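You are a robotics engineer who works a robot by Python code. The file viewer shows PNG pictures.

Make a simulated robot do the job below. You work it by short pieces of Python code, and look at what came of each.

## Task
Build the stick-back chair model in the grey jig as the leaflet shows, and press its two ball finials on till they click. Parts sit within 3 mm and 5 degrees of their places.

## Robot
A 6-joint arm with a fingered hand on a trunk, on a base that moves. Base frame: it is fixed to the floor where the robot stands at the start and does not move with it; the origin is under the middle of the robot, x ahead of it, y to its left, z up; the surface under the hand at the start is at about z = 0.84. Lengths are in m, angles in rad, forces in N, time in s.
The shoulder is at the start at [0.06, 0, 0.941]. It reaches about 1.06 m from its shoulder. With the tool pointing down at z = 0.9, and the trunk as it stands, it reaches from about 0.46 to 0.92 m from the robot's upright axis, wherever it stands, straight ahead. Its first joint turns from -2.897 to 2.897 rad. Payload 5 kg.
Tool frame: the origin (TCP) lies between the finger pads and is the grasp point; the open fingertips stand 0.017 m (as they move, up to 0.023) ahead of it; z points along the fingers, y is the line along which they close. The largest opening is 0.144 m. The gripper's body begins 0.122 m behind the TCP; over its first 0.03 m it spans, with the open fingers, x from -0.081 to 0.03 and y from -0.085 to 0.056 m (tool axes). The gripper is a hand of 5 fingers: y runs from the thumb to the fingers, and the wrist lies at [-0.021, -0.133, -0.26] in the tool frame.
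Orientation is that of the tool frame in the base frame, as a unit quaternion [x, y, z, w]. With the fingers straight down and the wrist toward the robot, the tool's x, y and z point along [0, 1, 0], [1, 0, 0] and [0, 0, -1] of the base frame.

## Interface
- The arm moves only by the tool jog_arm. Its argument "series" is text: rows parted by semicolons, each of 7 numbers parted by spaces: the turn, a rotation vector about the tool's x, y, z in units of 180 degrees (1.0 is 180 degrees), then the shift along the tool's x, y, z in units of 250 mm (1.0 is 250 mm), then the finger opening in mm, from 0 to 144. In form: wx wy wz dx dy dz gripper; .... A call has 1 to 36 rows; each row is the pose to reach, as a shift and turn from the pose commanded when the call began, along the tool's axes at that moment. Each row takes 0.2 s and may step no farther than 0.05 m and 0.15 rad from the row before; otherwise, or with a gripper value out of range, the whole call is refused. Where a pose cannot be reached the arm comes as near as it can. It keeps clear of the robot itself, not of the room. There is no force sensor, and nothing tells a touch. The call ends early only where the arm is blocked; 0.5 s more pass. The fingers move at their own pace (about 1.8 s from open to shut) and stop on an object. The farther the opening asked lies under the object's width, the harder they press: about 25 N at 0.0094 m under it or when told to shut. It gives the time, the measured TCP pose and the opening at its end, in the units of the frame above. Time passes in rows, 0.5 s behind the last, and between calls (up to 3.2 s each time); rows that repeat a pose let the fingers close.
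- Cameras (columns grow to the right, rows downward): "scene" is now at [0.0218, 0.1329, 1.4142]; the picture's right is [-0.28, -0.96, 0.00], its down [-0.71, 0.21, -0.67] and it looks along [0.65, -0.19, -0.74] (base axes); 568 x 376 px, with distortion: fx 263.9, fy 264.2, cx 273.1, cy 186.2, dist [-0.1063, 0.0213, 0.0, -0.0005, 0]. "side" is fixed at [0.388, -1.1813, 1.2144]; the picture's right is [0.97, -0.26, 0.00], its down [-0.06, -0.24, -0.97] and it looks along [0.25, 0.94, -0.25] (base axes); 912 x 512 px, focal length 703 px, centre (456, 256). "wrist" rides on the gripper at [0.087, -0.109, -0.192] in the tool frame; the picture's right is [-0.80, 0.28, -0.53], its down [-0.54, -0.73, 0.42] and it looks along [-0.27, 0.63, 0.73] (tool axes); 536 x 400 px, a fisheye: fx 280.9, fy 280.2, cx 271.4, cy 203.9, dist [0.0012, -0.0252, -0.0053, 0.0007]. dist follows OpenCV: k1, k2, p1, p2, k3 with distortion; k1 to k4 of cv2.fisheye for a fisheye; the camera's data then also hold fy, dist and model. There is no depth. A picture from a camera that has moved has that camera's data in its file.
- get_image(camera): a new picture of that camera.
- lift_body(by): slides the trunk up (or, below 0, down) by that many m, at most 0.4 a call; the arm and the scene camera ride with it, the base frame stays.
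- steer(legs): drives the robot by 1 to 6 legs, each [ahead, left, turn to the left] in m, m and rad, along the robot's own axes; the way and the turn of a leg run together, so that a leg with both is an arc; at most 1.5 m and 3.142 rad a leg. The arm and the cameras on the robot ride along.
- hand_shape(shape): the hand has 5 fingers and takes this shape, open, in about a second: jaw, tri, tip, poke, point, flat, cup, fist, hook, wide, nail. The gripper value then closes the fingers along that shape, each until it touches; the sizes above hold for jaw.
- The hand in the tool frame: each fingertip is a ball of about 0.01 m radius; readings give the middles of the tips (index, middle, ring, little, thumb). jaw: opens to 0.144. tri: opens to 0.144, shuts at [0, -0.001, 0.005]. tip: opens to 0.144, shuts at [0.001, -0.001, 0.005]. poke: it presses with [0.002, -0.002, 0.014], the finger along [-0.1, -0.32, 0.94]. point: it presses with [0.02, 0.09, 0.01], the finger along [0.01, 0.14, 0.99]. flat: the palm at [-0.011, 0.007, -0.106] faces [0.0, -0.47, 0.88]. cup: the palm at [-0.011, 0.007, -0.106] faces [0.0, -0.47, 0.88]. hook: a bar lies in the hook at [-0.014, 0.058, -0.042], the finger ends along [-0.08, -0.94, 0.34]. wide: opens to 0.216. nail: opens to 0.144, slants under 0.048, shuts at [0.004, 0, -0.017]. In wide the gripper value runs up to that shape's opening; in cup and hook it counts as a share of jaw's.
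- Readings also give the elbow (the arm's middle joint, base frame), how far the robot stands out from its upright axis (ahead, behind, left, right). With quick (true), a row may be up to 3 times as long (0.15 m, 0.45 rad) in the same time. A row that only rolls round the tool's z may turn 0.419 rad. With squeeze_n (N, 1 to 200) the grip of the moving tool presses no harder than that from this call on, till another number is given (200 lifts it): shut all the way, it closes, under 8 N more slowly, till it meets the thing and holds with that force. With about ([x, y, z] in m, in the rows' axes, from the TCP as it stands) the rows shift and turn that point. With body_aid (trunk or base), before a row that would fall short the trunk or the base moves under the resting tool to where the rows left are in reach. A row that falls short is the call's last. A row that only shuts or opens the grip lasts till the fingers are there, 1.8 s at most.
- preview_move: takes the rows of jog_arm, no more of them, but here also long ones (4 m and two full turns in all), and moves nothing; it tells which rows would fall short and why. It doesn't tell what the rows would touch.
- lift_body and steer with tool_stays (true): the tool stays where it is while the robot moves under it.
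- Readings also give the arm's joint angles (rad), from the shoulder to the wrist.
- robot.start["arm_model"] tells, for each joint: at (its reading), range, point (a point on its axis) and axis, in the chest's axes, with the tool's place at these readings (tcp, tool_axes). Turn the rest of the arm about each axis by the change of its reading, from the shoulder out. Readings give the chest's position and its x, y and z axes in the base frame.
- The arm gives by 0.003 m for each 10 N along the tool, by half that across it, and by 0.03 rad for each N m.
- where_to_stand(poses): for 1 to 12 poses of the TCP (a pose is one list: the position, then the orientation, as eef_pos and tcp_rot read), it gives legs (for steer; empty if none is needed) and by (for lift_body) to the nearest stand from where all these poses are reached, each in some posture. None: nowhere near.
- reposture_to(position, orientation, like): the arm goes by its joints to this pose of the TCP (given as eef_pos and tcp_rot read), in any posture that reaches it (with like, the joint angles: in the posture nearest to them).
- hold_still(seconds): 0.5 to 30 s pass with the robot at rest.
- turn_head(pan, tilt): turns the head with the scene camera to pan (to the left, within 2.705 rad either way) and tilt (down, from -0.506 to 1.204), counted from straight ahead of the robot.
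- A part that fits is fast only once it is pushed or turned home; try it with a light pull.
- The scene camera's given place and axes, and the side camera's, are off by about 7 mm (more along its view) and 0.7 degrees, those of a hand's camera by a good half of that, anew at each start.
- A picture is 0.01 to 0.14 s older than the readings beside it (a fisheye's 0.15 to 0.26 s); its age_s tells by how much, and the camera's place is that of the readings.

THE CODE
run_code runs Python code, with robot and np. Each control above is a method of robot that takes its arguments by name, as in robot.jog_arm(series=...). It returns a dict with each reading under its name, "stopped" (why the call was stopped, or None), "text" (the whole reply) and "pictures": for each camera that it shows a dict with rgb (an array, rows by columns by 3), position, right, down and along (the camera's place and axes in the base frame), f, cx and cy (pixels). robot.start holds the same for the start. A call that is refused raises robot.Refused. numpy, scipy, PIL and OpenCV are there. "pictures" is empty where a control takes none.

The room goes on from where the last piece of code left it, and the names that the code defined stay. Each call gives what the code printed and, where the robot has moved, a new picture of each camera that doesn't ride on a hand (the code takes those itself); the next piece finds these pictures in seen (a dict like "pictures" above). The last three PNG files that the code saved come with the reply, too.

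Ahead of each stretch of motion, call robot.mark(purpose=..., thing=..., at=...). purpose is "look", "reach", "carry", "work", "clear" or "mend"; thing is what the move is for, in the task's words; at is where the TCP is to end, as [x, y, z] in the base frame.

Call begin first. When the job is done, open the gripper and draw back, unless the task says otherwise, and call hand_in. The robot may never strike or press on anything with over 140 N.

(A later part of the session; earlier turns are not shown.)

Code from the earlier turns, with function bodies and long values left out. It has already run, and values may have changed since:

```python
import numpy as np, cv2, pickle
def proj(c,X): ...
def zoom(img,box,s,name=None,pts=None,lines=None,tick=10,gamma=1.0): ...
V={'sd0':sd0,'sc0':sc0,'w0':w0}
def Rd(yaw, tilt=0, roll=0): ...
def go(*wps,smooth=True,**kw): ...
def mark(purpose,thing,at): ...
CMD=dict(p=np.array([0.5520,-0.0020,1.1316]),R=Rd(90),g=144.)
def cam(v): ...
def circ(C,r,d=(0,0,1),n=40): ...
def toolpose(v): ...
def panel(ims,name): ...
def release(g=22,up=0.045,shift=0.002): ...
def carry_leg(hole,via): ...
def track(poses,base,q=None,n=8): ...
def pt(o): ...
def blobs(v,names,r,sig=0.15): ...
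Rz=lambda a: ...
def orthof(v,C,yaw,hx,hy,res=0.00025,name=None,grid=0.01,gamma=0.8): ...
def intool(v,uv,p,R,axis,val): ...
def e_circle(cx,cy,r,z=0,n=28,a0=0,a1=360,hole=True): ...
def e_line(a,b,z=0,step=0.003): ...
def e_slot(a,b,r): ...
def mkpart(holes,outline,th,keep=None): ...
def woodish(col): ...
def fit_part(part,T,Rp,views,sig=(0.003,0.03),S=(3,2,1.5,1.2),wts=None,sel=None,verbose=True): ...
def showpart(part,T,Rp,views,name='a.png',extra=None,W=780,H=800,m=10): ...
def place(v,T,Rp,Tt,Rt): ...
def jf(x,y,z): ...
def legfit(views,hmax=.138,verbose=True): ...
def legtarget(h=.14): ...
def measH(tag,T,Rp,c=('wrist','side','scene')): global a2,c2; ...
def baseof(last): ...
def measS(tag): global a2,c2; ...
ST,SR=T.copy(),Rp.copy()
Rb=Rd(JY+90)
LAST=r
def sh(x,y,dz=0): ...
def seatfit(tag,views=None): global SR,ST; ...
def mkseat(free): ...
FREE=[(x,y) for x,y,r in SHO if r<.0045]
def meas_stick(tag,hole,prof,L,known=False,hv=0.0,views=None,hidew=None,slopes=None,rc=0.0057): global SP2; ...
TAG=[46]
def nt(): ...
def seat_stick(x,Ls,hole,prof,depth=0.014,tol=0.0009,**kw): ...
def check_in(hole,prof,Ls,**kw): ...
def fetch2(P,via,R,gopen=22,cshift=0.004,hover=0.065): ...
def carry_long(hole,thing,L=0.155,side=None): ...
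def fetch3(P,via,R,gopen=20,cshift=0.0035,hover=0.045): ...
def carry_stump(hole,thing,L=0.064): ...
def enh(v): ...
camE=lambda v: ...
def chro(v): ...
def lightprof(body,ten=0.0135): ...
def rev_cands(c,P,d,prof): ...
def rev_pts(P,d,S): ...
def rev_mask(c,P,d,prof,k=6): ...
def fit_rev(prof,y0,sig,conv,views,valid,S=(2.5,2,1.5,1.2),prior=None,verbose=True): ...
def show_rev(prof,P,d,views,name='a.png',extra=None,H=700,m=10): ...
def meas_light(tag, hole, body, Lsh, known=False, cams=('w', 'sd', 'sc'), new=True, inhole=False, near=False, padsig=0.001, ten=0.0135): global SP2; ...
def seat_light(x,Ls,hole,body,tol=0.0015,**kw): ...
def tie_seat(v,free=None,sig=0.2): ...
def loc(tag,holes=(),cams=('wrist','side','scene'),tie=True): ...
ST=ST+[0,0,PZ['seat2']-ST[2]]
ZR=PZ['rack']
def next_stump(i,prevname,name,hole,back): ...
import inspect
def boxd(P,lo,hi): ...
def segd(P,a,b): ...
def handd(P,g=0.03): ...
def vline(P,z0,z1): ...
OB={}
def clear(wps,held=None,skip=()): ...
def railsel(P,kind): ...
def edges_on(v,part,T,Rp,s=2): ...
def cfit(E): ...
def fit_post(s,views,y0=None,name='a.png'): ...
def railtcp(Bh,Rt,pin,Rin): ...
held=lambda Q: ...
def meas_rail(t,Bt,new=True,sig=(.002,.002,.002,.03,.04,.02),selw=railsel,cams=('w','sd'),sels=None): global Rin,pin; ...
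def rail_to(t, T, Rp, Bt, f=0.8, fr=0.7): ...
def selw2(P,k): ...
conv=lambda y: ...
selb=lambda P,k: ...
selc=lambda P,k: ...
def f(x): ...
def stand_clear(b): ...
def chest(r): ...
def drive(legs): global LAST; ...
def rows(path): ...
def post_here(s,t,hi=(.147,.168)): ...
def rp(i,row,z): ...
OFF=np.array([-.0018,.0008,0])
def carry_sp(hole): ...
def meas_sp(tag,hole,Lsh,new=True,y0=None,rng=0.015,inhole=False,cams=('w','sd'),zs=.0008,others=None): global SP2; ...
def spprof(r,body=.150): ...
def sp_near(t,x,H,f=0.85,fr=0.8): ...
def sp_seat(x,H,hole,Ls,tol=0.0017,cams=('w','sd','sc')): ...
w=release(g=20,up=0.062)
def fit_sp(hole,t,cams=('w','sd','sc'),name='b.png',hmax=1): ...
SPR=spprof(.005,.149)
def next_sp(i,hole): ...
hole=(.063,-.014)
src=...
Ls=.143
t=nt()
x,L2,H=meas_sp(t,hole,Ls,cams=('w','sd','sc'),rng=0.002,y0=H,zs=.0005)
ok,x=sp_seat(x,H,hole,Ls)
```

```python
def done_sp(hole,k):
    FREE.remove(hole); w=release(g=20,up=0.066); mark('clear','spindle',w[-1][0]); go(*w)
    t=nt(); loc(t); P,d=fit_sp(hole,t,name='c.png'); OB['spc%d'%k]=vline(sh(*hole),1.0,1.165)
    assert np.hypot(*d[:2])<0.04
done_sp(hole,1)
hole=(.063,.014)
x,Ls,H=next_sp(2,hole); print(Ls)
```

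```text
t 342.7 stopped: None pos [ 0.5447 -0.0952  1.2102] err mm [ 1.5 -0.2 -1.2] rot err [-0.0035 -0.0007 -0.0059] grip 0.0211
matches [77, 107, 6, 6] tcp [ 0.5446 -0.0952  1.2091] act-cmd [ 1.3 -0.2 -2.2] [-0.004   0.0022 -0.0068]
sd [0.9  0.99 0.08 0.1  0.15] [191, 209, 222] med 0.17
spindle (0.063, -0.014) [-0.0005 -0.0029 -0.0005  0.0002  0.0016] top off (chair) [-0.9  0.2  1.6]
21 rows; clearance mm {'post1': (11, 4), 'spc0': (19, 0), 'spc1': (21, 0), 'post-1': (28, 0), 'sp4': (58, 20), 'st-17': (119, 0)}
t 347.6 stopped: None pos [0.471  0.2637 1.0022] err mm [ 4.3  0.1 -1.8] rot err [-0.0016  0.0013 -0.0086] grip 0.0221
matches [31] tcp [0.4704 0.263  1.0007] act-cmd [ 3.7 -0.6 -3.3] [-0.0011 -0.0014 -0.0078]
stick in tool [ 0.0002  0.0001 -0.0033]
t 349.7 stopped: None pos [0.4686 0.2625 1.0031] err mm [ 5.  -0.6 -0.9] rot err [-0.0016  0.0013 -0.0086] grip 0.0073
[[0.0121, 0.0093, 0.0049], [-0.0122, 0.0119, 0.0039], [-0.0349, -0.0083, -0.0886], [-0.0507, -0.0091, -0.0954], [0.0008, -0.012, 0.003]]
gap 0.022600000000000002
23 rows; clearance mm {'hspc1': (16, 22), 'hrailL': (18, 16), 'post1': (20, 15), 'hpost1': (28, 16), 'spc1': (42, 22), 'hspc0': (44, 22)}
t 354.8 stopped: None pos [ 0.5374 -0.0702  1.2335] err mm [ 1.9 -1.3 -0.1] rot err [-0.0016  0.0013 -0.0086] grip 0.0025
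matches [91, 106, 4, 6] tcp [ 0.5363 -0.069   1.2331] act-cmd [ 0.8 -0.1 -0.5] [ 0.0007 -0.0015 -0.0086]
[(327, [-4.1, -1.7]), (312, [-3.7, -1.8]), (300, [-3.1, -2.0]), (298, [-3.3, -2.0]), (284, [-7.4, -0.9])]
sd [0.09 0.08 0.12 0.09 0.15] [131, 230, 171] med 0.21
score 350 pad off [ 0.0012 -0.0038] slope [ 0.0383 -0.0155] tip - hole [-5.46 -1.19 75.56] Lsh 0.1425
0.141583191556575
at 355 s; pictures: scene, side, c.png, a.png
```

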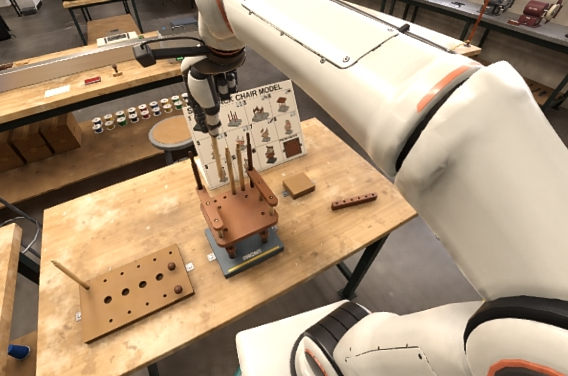

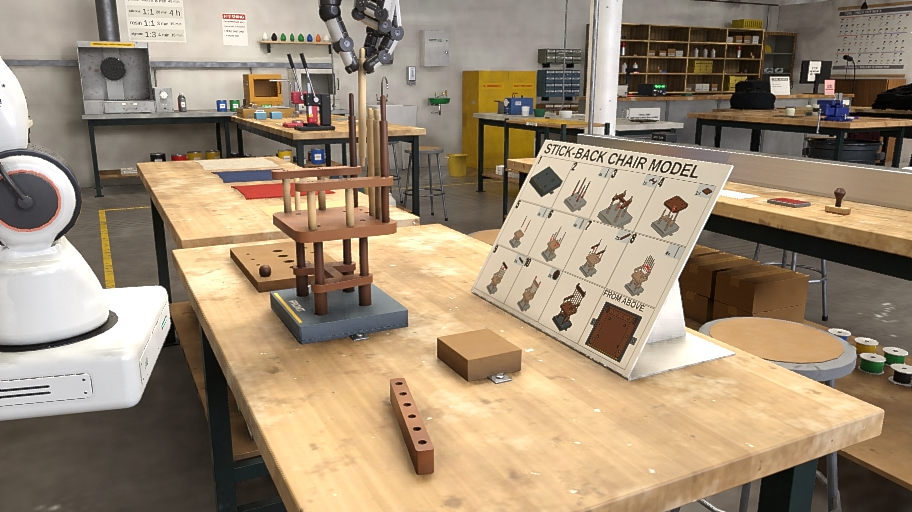

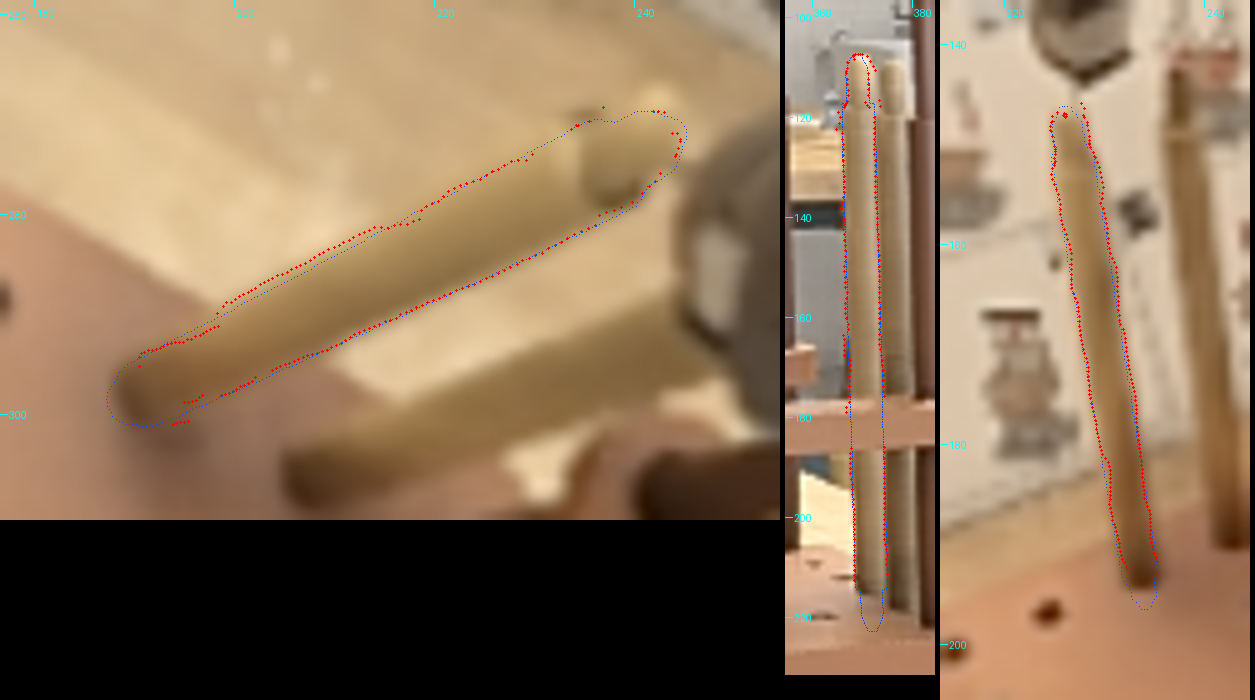

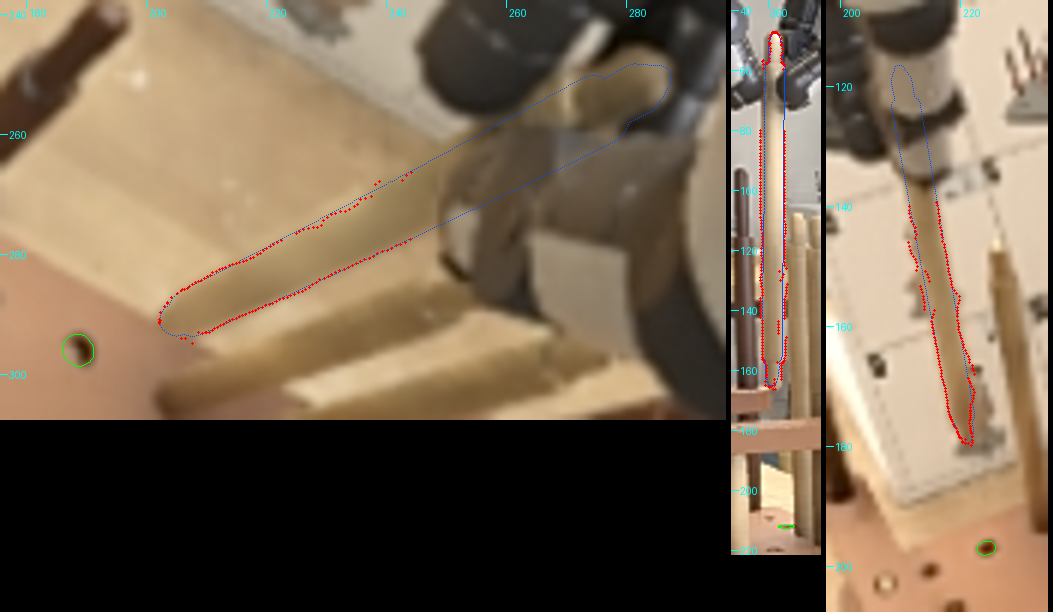

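```python
t=str(TAG[0]); Ls=.1422
sp_near(t,x,H)
t=nt(); x,L2,H=meas_sp(t,hole,Ls,cams=('w','sd','sc'),rng=0.002,y0=H,zs=.0005)
ok,x=sp_seat(x,H,hole,Ls); print(ok)
```

```text
t 356.9 stopped: None pos [ 0.5355 -0.0681  1.1638] err mm [ 0.1 -2.2  2.8] rot err [-0.0018  0.0035 -0.0087] grip 0.0025
matches [80, 103, 3, 6] tcp [ 0.536  -0.0671  1.1627] act-cmd [ 0.6 -1.1  1.7] [ 0.0006  0.0036 -0.0078]
[(333, [-0.4, -3.4]), (333, [-0.4, -3.4]), (332, [-0.4, -3.4]), (330, [-0.4, -3.4]), (330, [-0.4, -3.4])]
sd [0.08 0.1  0.13 0.08 0.16] [111, 216, 154] med 0.24
score 339 pad off [-0.0001 -0.0021] slope [0.0022 0.0097] tip - hole [-1.45 -1.41  5.17] Lsh 0.1425
t 357.8 stopped: None pos [ 0.5374 -0.0665  1.1596] err mm [ 0.9 -1.7  1.3] rot err [ 0.0011  0.0038 -0.0102] grip 0.0025
matches [80, 101, 5, 6] tcp [ 0.5369 -0.066   1.1589] act-cmd [ 0.3 -1.2  0.6] [ 0.      0.004  -0.0079]
[(348, [-0.8, -3.8]), (345, [-0.8, -3.8]), (343, [-0.8, -3.8]), (343, [-0.8, -3.8]), (343, [-0.8, -3.8])]
sd [0.08 0.11 0.14 0.08 0.15] [114, 213, 153] med 0.22
score 349 pad off [-0.0002 -0.0023] slope [0.0044 0.0111] tip - hole [-1.03 -0.81  2.11] Lsh 0.1417
t 359.2 stopped: None pos [ 0.539  -0.0652  1.1447] err mm [ 1.9 -0.9  2. ] rot err [-0.0002  0.0022 -0.0087] grip 0.002
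inserted
matches [78, 103, 3, 6] tcp [ 0.5384 -0.0649  1.1436] act-cmd [ 1.3 -0.6  0.9] [ 0.001   0.0012 -0.0083]
[(300, [-2.3, -4.3]), (299, [-2.3, -4.3]), (297, [-2.2, -4.3]), (297, [-2.3, -4.3]), (297, [-2.3, -4.4])]
sd [0.1  0.12 0.17 0.09 0.16] [114, 178, 134] med 0.23
score 301 pad off [-0.0006 -0.0021] slope [0.012  0.0165] tip - hole [ -0.92  -0.31 -12.09] Lsh 0.1406
True
at 359 s; pictures: scene, side, a.png, b.png
```

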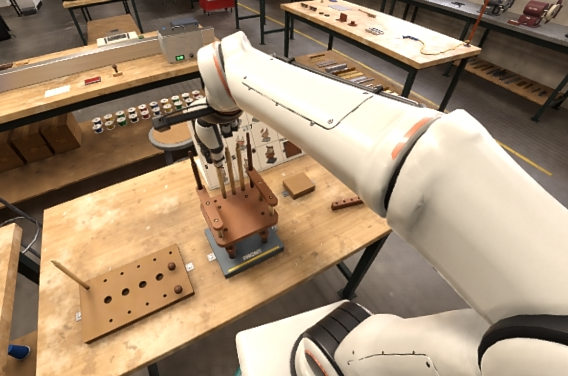

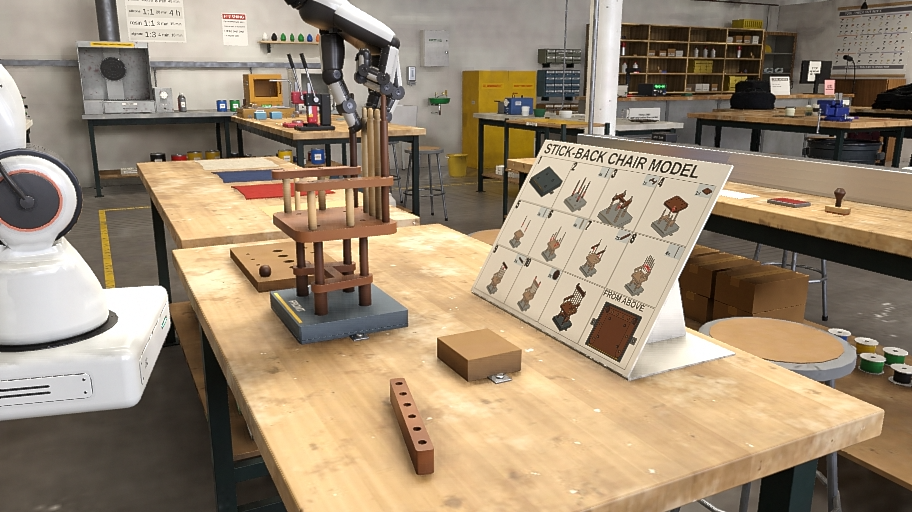

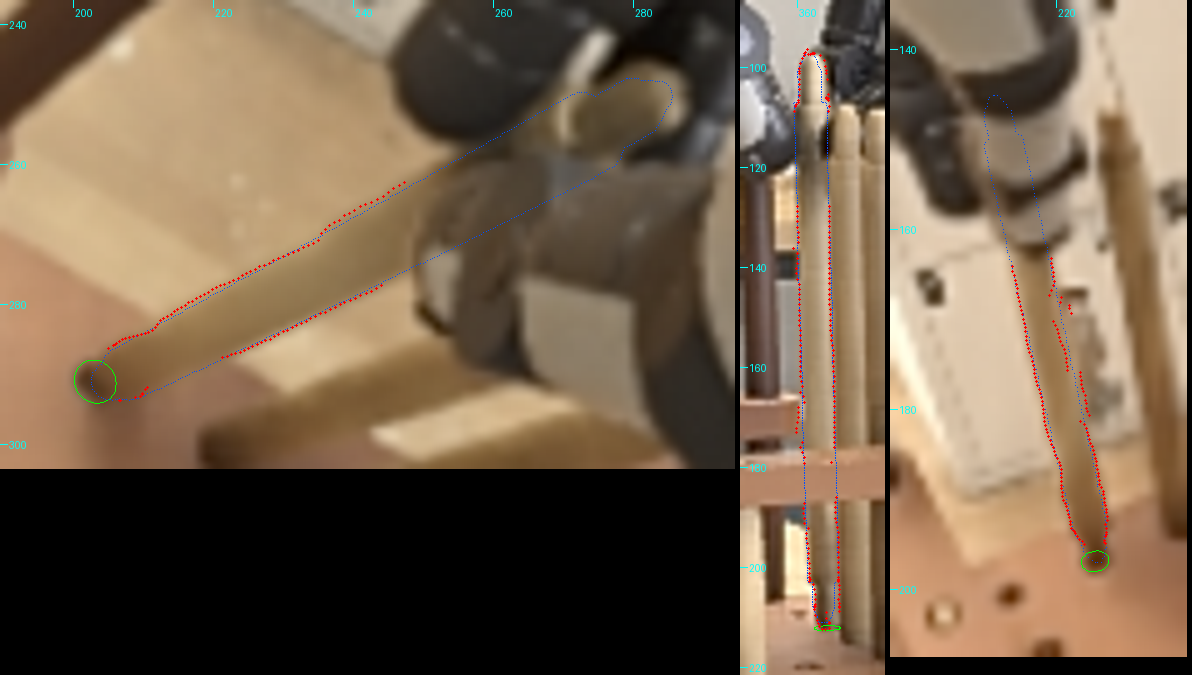

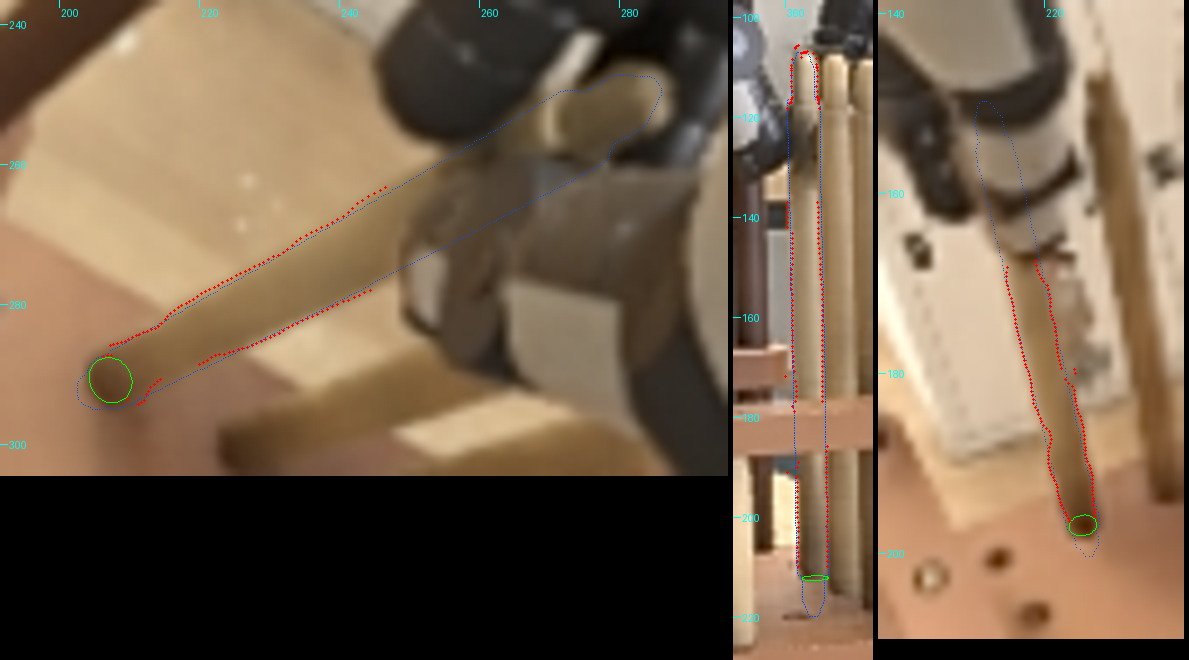

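```python
done_sp(hole,2)
hole=(.063,.042)
Rb0=Rb.copy(); Rb=Rd(96)
s2=inspect.getsource(carry_sp).replace("hole[1]+.022","hole[1]+.008"); exec(s2)
x,Ls,H=next_sp(4,hole); print(Ls); Rb=Rb0
```

```text
t 362.6 stopped: None pos [ 0.5406 -0.0646  1.2095] err mm [ 1.5 -0.7  0.7] rot err [-0.0002  0.0022 -0.0087] grip 0.0178
matches [87, 108, 4, 5] tcp [ 0.54   -0.0639  1.2088] act-cmd [0.9 0.  0. ] [-0.0002  0.0034 -0.0084]
sd [1.   1.11 0.1  0.11 0.16] [178, 208, 219] med 0.21
spindle (0.063, 0.014) [ 0.001  -0.0071 -0.0006  0.0001  0.0017] top off (chair) [-0.9 -0.6  1.7]
22 rows; clearance mm {'post1': (6, 1), 'spc2': (18, 0), 'spc1': (20, 0), 'spc0': (37, 0), 'post-1': (58, 0), 'st17': (114, 0)}
t 367.5 stopped: None pos [0.4527 0.3575 1.0034] err mm [ 5.4 -0.3 -0.6] rot err [-0.0043  0.0012 -0.0057] grip 0.0196
matches [25] tcp [0.452  0.357  1.0011] act-cmd [ 4.7 -0.8 -2.9] [-0.0023 -0.0006 -0.0047]
stick in tool [ 0.0003 -0.0009 -0.0029]
t 370.3 stopped: None pos [0.448  0.3567 1.0022] err mm [ 4.6 -1.  -1.8] rot err [-0.0043  0.0012 -0.0057] grip 0.0083
[[0.0117, 0.0117, 0.0051], [-0.0121, 0.0107, 0.0041], [-0.0346, -0.0101, -0.0878], [-0.0513, -0.0105, -0.0965], [0.0001, -0.0115, 0.003]]
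gap 0.022699999999999998
25 rows; clearance mm {'hpost1': (14, 23), 'hrailL': (15, 22), 'hspc2': (16, 24), 'post1': (21, 19), 'spc2': (42, 24), 'hspc1': (44, 24)}
t 375.8 stopped: None pos [ 0.532  -0.0427  1.2325] err mm [ 2.4 -1.5 -1.1] rot err [-0.0028 -0.0001 -0.0057] grip 0.0027
matches [94, 107, 2, 5] tcp [ 0.532  -0.0424  1.2316] act-cmd [ 2.4 -1.2 -2. ] [-0.0009 -0.0027 -0.0058]
[(351, [-2.4, -1.1]), (348, [-2.4, -1.1]), (348, [-2.8, -1.0]), (342, [-2.7, -1.0]), (334, [-3.3, -0.8])]
sd [0.08 0.07 0.15 0.1  0.12] [150, 229, 168] med 0.26
score 352 pad off [ 0.0001 -0.0009] slope [0.0179 0.0012] tip - hole [-1.87 -1.87 74.79] Lsh 0.1417
0.14198279533533448
at 376 s; pictures: scene, side, c.png, a.png
```

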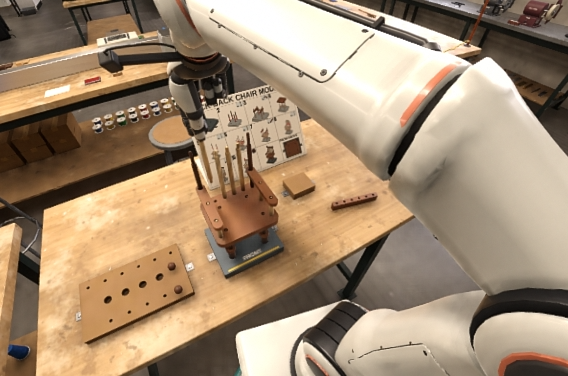

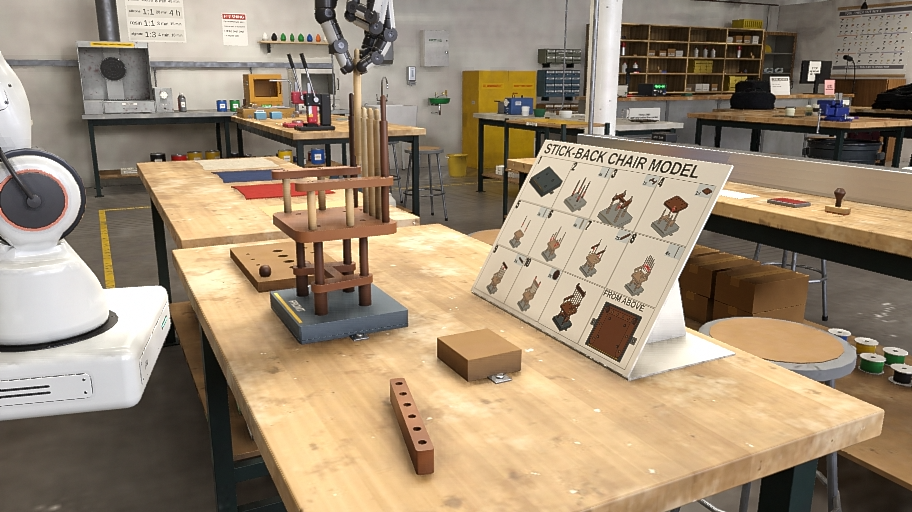

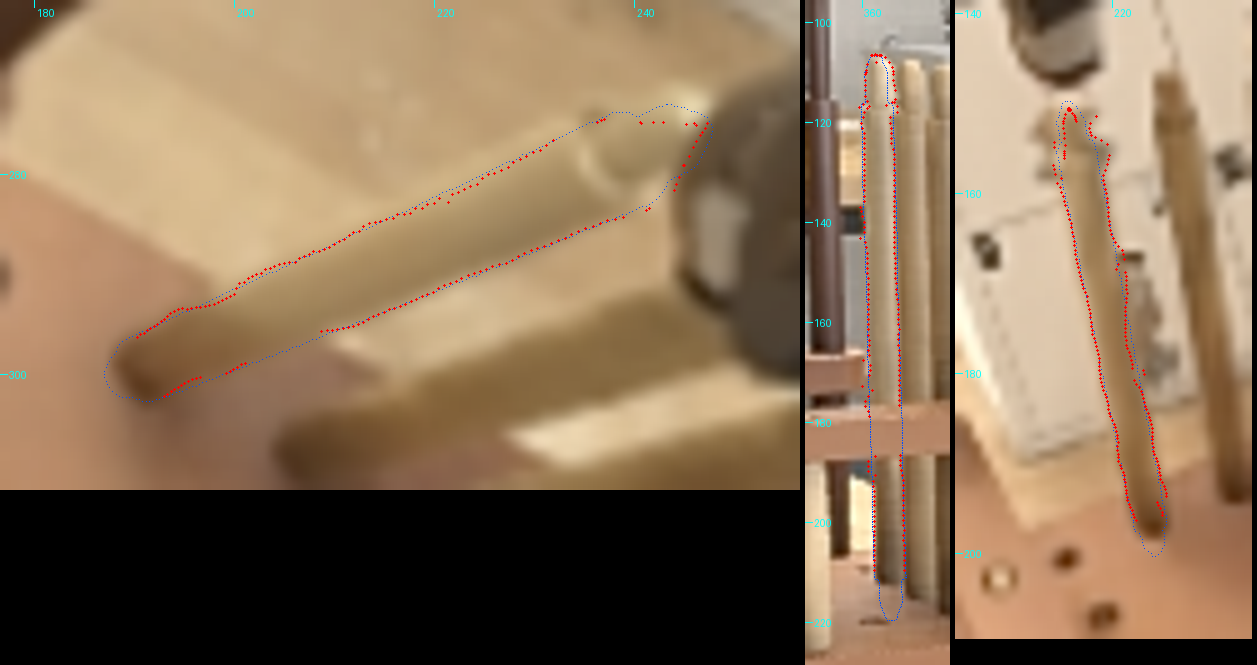

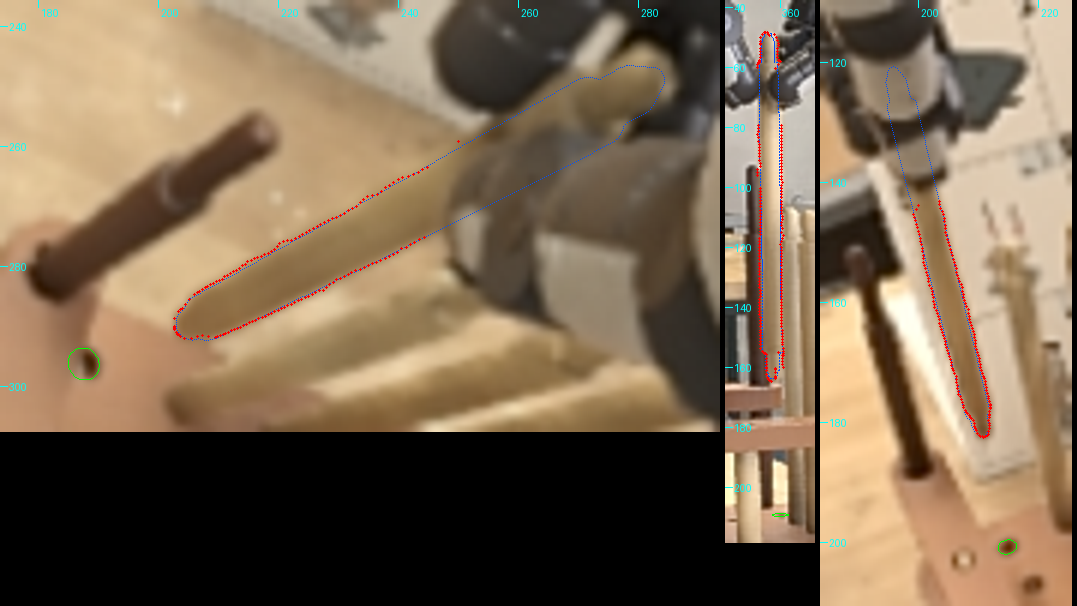

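```python
t=str(TAG[0]); Ls=.142
sp_near(t,x,H)
t=nt(); x,L2,H=meas_sp(t,hole,Ls,cams=('w','sd','sc'),rng=0.002,y0=H,zs=.0005)
```

```text
t 378.0 stopped: None pos [ 0.5309 -0.0419  1.1625] err mm [ 1.9 -2.2  0.7] rot err [ 0.001   0.0045 -0.0071] grip 0.0039
matches [92, 102, 2, 5] tcp [ 0.5301 -0.0406  1.1601] act-cmd [ 1.1 -0.9 -1.7] [ 0.0019  0.0033 -0.0058]
[(252, [-1.0, -2.7]), (249, [-1.0, -2.7]), (247, [-0.2, -3.0]), (247, [-0.1, -3.1]), (246, [-2.4, -2.1])]
sd [0.1  0.09 0.16 0.11 0.11] [140, 204, 139] med 0.32
score 274 pad off [0.0005 0.0003] slope [0.0125 0.0211] tip - hole [-2.52 -1.9   3.5 ] Lsh 0.1415
at 378 s; pictures: scene, side, a.png
```

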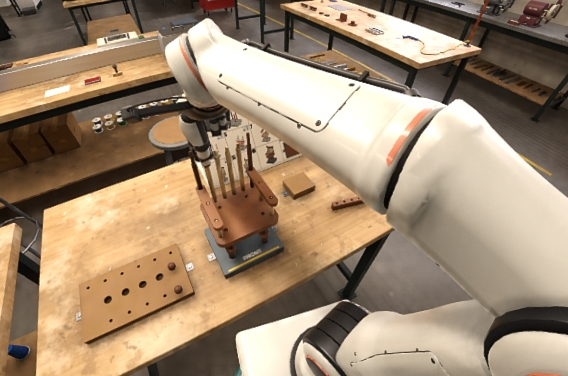

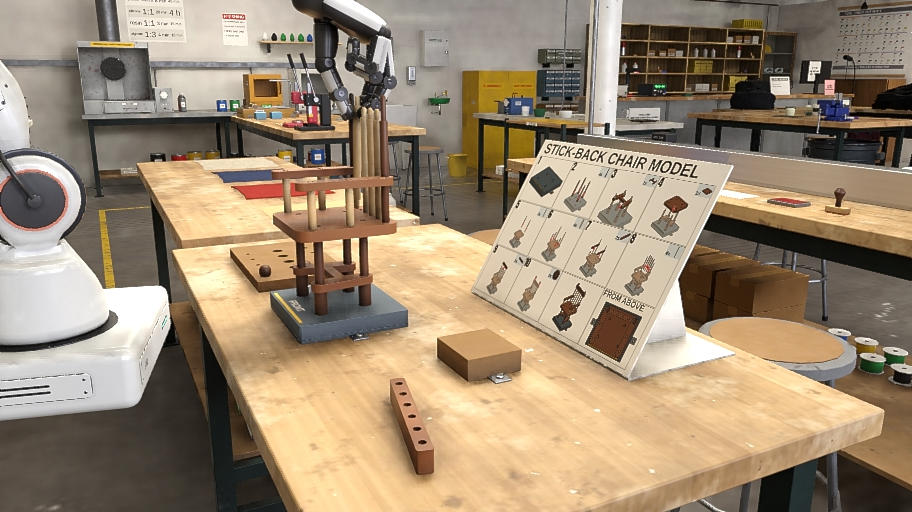

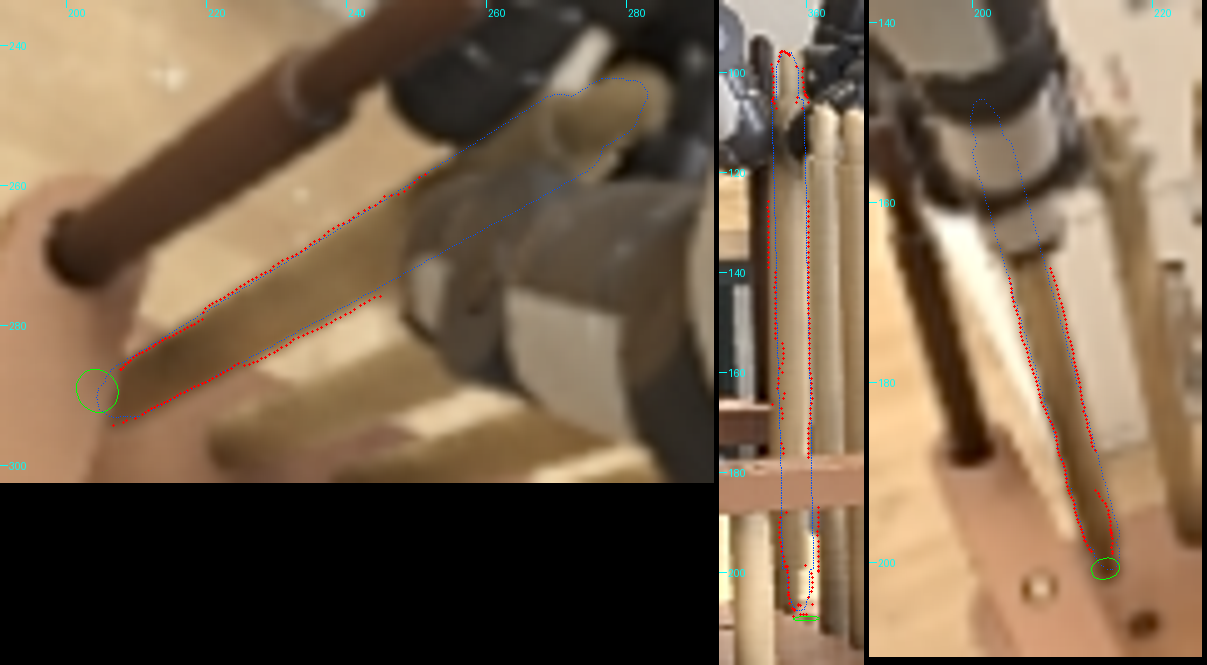

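```python
ims=[]
for v,s in (('sd',18),('sc',24),('w',18)):
    c=cam(v+t); uv=proj(c,H); bx=(int(uv[0]-12),int(uv[1]-24),int(uv[0]+12),int(uv[1]+8)) if v!='w' else (int(uv[0]-8),int(uv[1]-16),int(uv[0]+22),int(uv[1]+12))
    ims.append(zoom(V[v+t]['rgb'],bx,s,pts=proj(c,np.array([x[:3],H+[0,0,.0035],H+[0,0,.017],x[:3]+.0135*np.r_[x[3:5],1]])),lines=[proj(c,circ(H,.0042))],tick=5,gamma=.8))
panel(ims,'a.png')
pp,Rr_=toolpose('w'+str(int(t)-1)); p,R=toolpose('w'+t)
xh,_,_=meas_sp(str(int(t)-1),hole,Ls,new=False,cams=('w','sd','sc'),rng=0.002,y0=H[:2]+[-.0018,-.0018])
print('tip if unchanged in hand',np.round((p+R@(Rr_.T@(xh[:3]-pp))-H)*1000,2))
panel(ims,'b.png')
panel([zoom(V['w'+k]['rgb'],(195,235,295,305),7,tick=10,gamma=.8) for k in (str(int(t)-1),t)],'c.png')
```

```text
[(353, [-2.5, -1.1]), (350, [-2.5, -1.0]), (350, [-2.4, -1.1]), (348, [-2.4, -1.1]), (348, [-2.5, -1.0])]
sd [0.08 0.07 0.15 0.1  0.12] [149, 230, 167] med 0.25
score 354 pad off [ 0.     -0.0009] slope [0.0177 0.0012] tip - hole [-1.86 -1.87 74.85] Lsh 0.1416
tip if unchanged in hand [-2.53  0.47  3.41]
at 378 s; pictures: a.png, b.png, c.png
```

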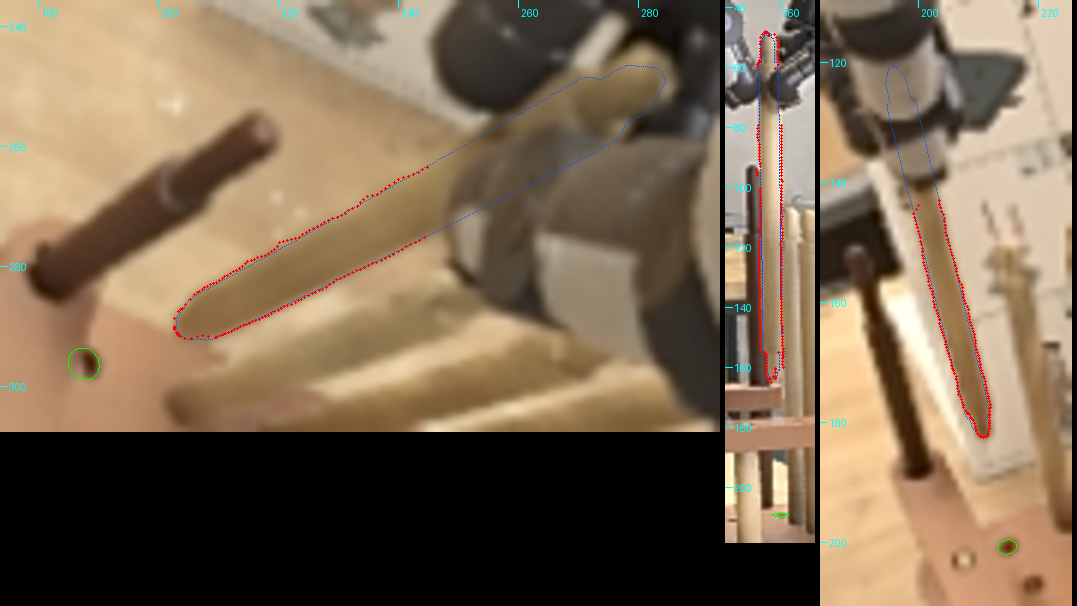

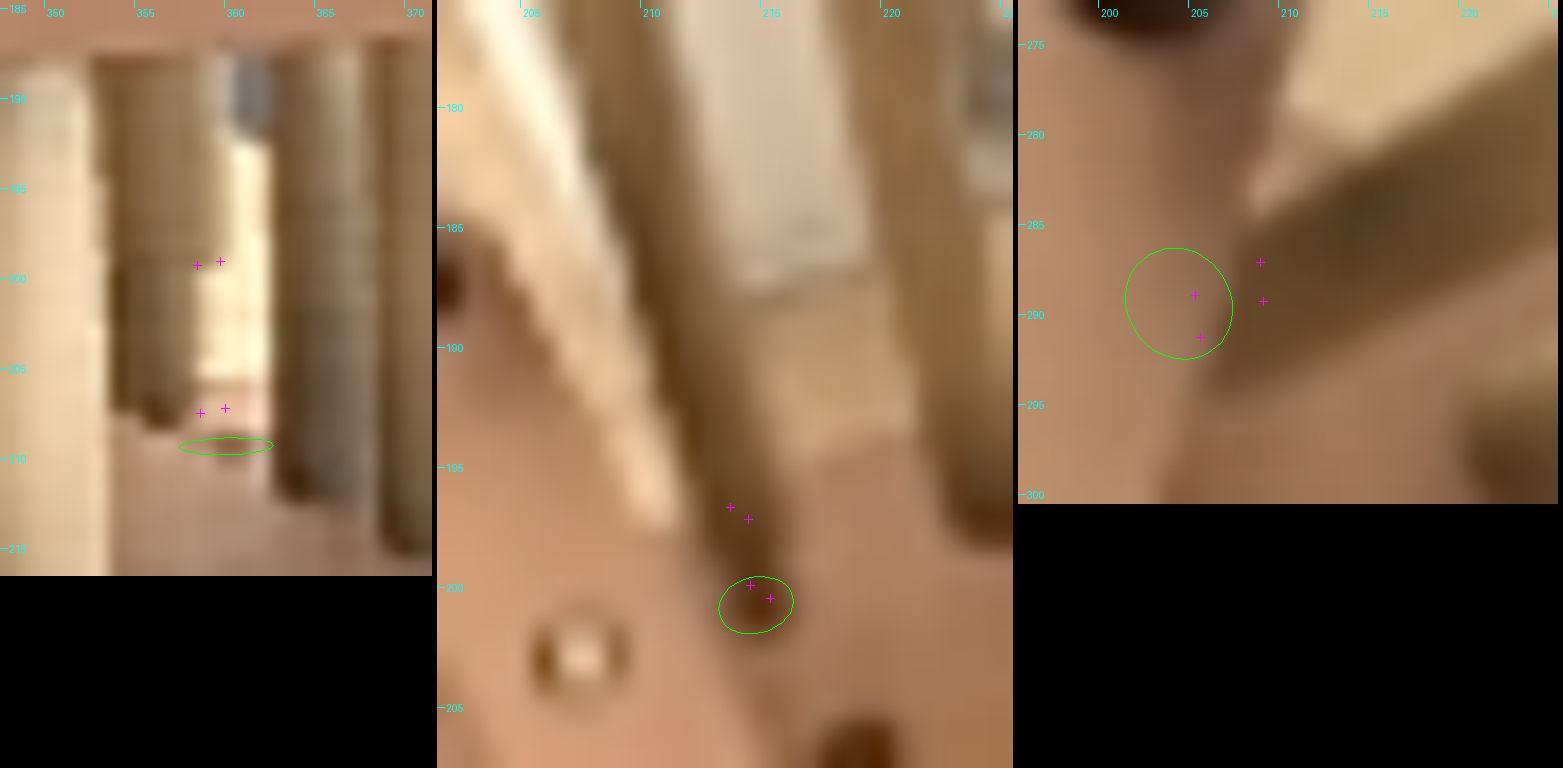

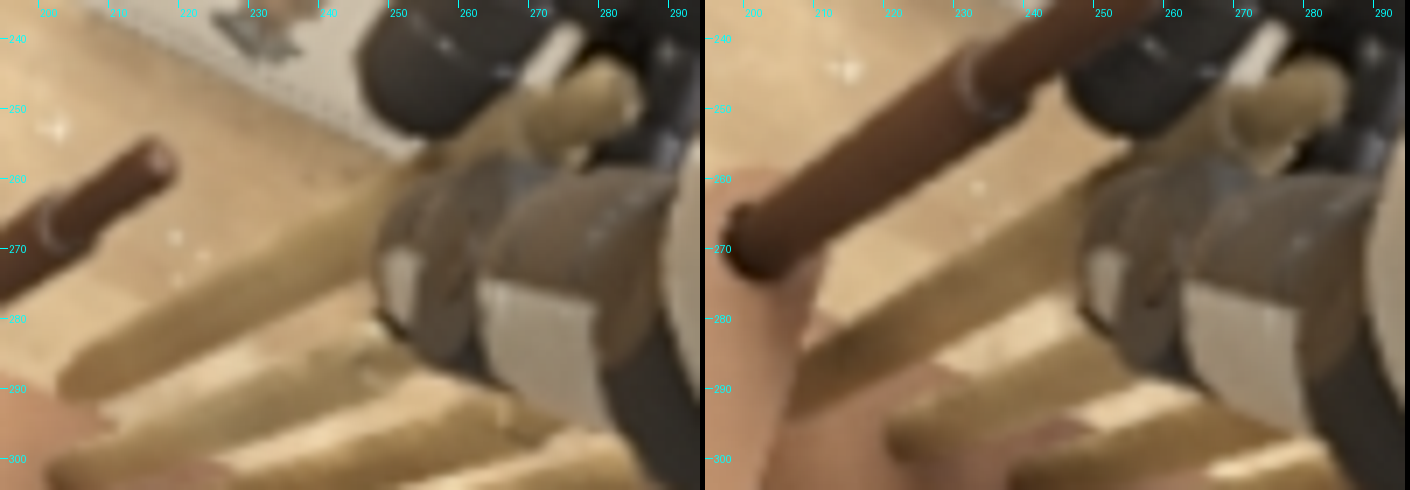

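```python
src=src.replace("        return ok\n","        if extra is not None: ok&=extra(v,h,uv)\n        return ok\n").replace("wf=enh","wf=enh,extra=None"); exec(src)
def ex4(v,h,uv):
    if v[0]=='w': return h>0.012
    if v[1]=='d':
        mid=np.interp(uv[:,1],[95,208],[AX[0],AX[1]]); return ((uv[:,0]>mid)|(h<-.008))&~((uv[:,1]>175)&(uv[:,1]<189))
    return h>0.012
AX=[355.5,356.3]
x,L2,H=meas_sp(t,hole,Ls,new=False,cams=('w','sd','sc'),rng=0.0015,y0=H[:2]+[-.0055,0],zs=.0005,extra=ex4)
```

```text
[(215, [-3.5, -1.7]), (214, [-3.5, -1.7]), (214, [-3.4, -1.8]), (214, [-3.5, -1.7]), (214, [-3.5, -1.8])]
sd [0.12 0.11 0.18 0.1  0.12] [119, 120, 112] med 0.29
score 220 pad off [ 0.0019 -0.0003] slope [0.0382 0.0109] tip - hole [-4.93 -0.99  3.56] Lsh 0.1414
at 378 s; pictures: a.png
```

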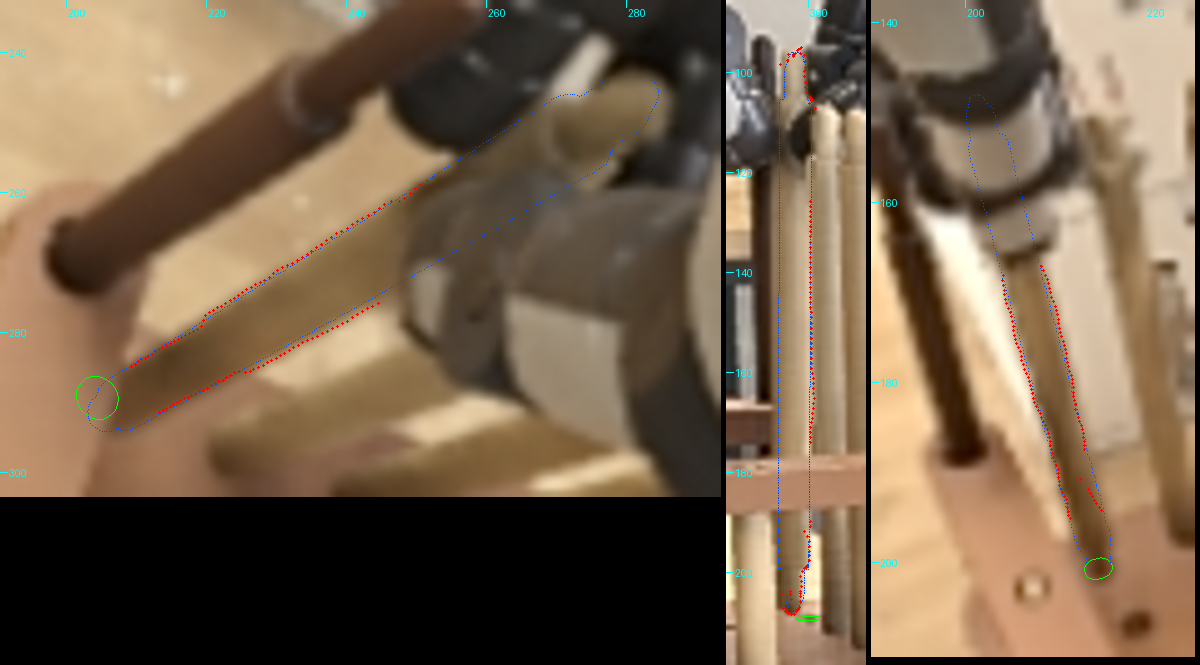

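```python
x[0]-=0.0003; x[3]=0.034
sp_near(t,x,H,f=0.9,fr=0.85)
t=nt(); AX=[356.5,359.5]
x,L2,H=meas_sp(t,hole,Ls,cams=('w','sd','sc'),rng=0.002,y0=H,zs=.0005,extra=ex4)
def tipzoom(t,x,H,name='b.png'):
    ims=[]
    for v,s in (('sd',18),('sc',24),('w',18)):
        c=cam(v+t); uv=proj(c,H); bx=(int(uv[0]-12),int(uv[1]-24),int(uv[0]+12),int(uv[1]+8)) if v!='w' else (int(uv[0]-8),int(uv[1]-16),int(uv[0]+22),int(uv[1]+12))
        ims.append(zoom(V[v+t]['rgb'],bx,s,pts=proj(c,np.array([x[:3],x[:3]+.0135*np.r_[x[3:5],1]])),lines=[proj(c,circ(H,.0042))],tick=5,gamma=.8))
    panel(ims,name)
tipzoom(t,x,H)
```

```text
t 378.8 stopped: None pos [ 0.5315 -0.0419  1.1607] err mm [ 2.3 -1.6 -0.5] rot err [ 0.0006  0.0013 -0.0084] grip 0.0039
matches [85, 100, 2, 5] tcp [ 0.5305 -0.0414  1.1593] act-cmd [ 1.2 -1.1 -1.9] [-0.001   0.0049 -0.0057]
[(206, [0.0, -0.7]), (205, [0.0, -0.8]), (204, [-0.0, -0.8]), (204, [0.1, -0.7]), (204, [0.1, -0.7])]
sd [0.11 0.11 0.21 0.13 0.13] [121, 105, 119] med 0.35
score 207 pad off [-0.0001  0.0002] slope [-0.0013  0.0071] tip - hole [-0.53 -0.69  1.92] Lsh 0.1423
at 379 s; pictures: scene, side, a.png, b.png
```

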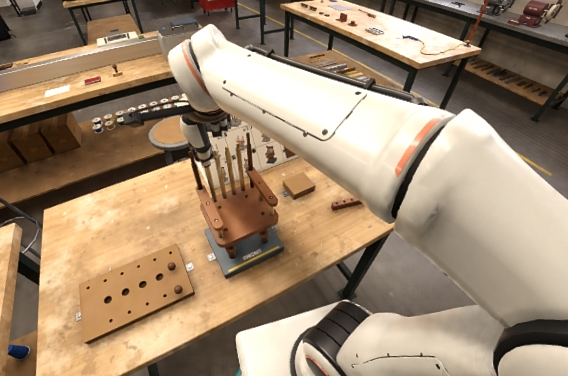

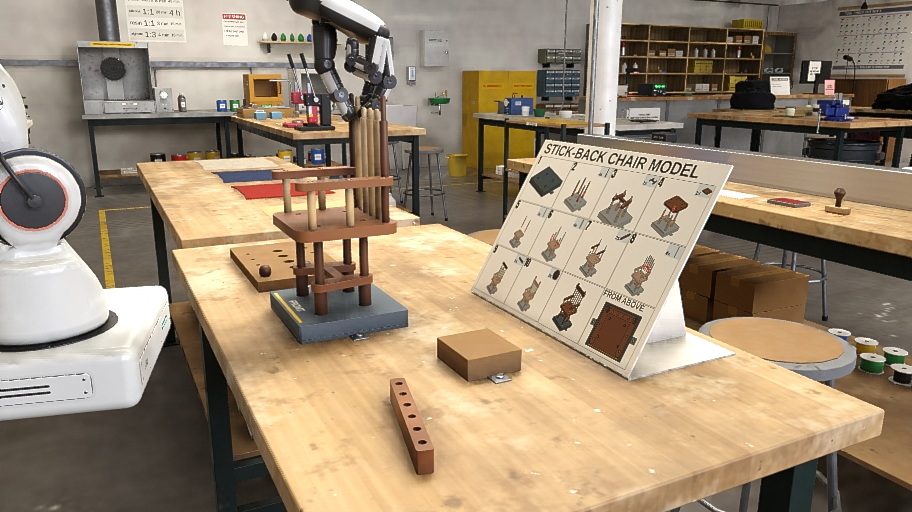

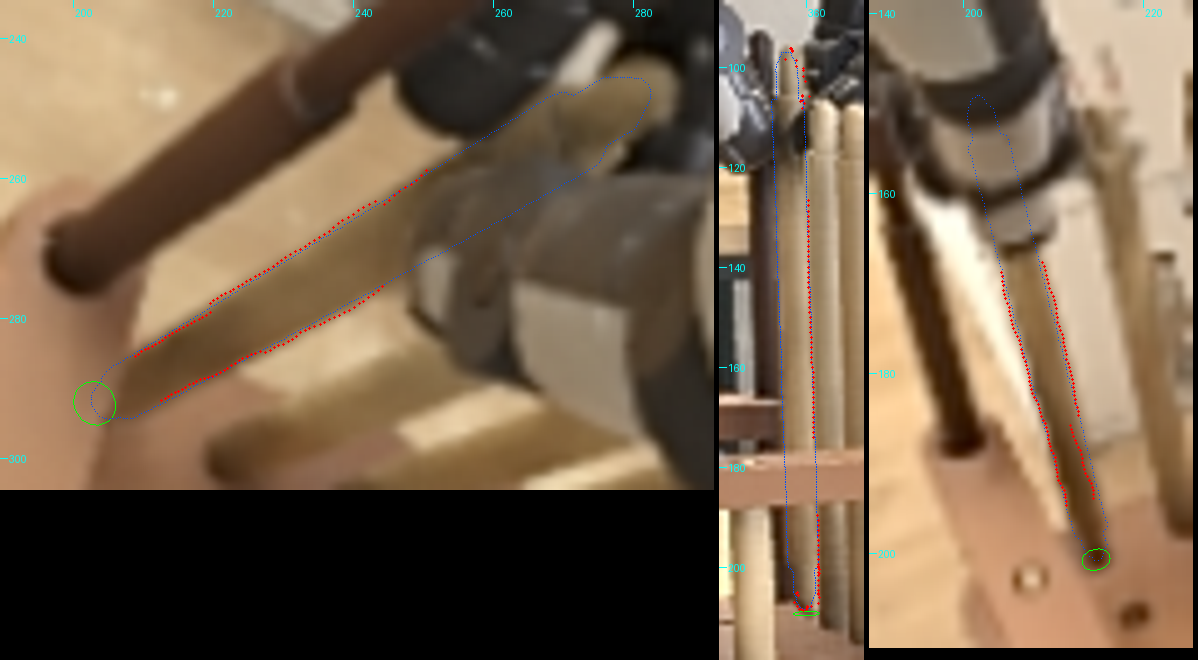

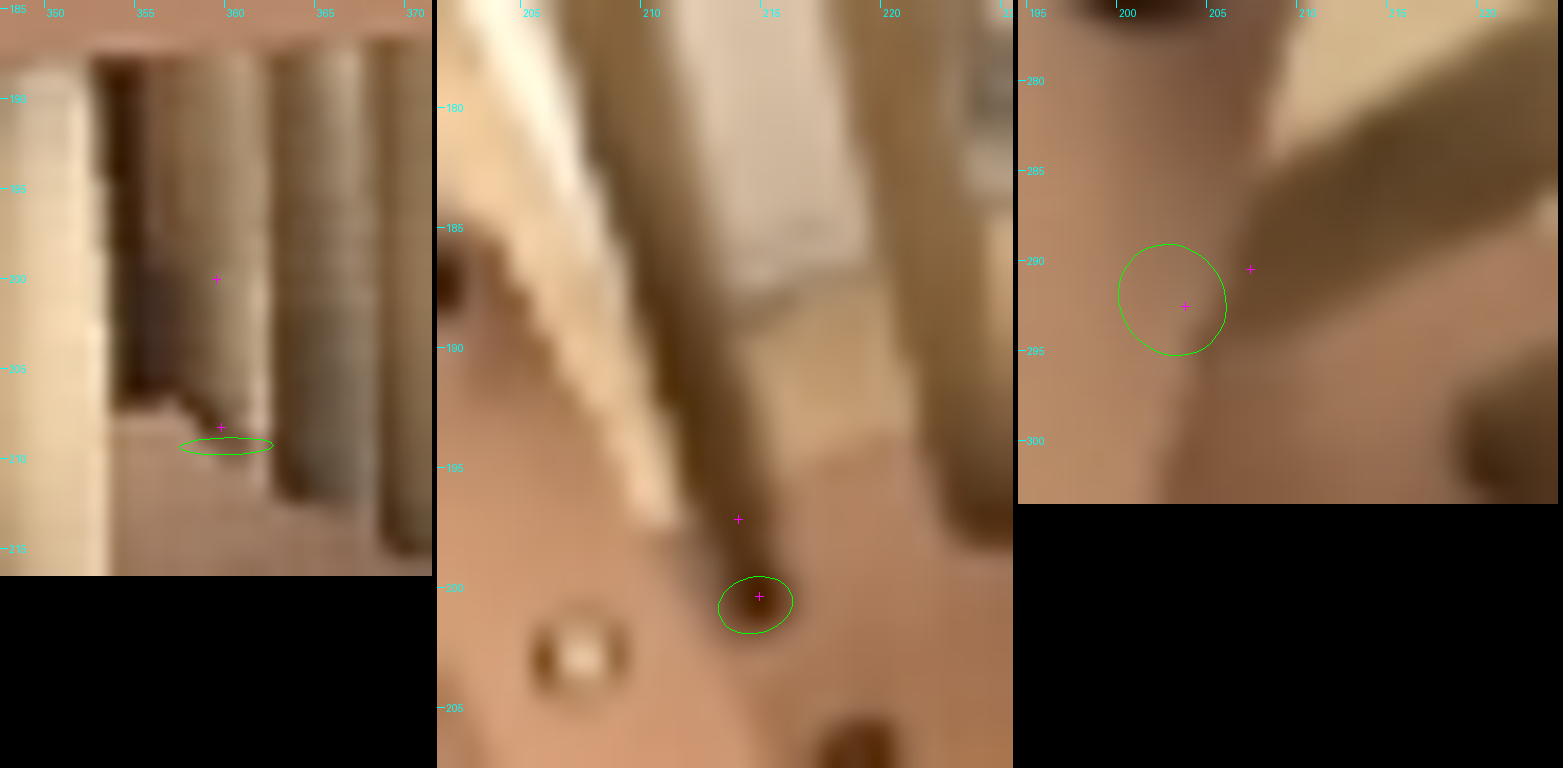

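```python
q=CMD['p']+[0.0006,0.0004,-0.0022]
go((q+[0,0,-0.003],None,None,0.003),(q+[0,0,-0.0135],None,None,0.004),smooth=False)
t=nt(); x,L2,H=meas_sp(t,hole,Ls,cams=('w','sd','sc'),rng=0.002,y0=H,zs=.002,inhole=True,extra=ex4); tipzoom(t,x,H,'a.png')
```

```text
t 380.1 stopped: None pos [ 0.5316 -0.0401  1.145 ] err mm [ 1.8 -0.2 -0.5] rot err [-0.0024  0.004  -0.0056] grip 0.0039
matches [85, 100, 2, 4] tcp [ 0.5312 -0.0404  1.1449] act-cmd [ 1.3 -0.5 -0.6] [ 0.0015  0.0031 -0.0064]
[(216, [-0.8, -1.0]), (215, [-0.8, -1.0]), (214, [-0.8, -1.1]), (214, [-0.8, -1.1]), (214, [-0.8, -1.0])]
sd [0.13 0.12 0.22 0.13 0.12] [112, 82, 120] med 0.26
score 215 pad off [-0.0003 -0.0001] slope [0.0032 0.0072] tip - hole [ -0.72   0.11 -11.04] Lsh 0.1408
at 380 s; pictures: scene, side, b.png, a.png
```

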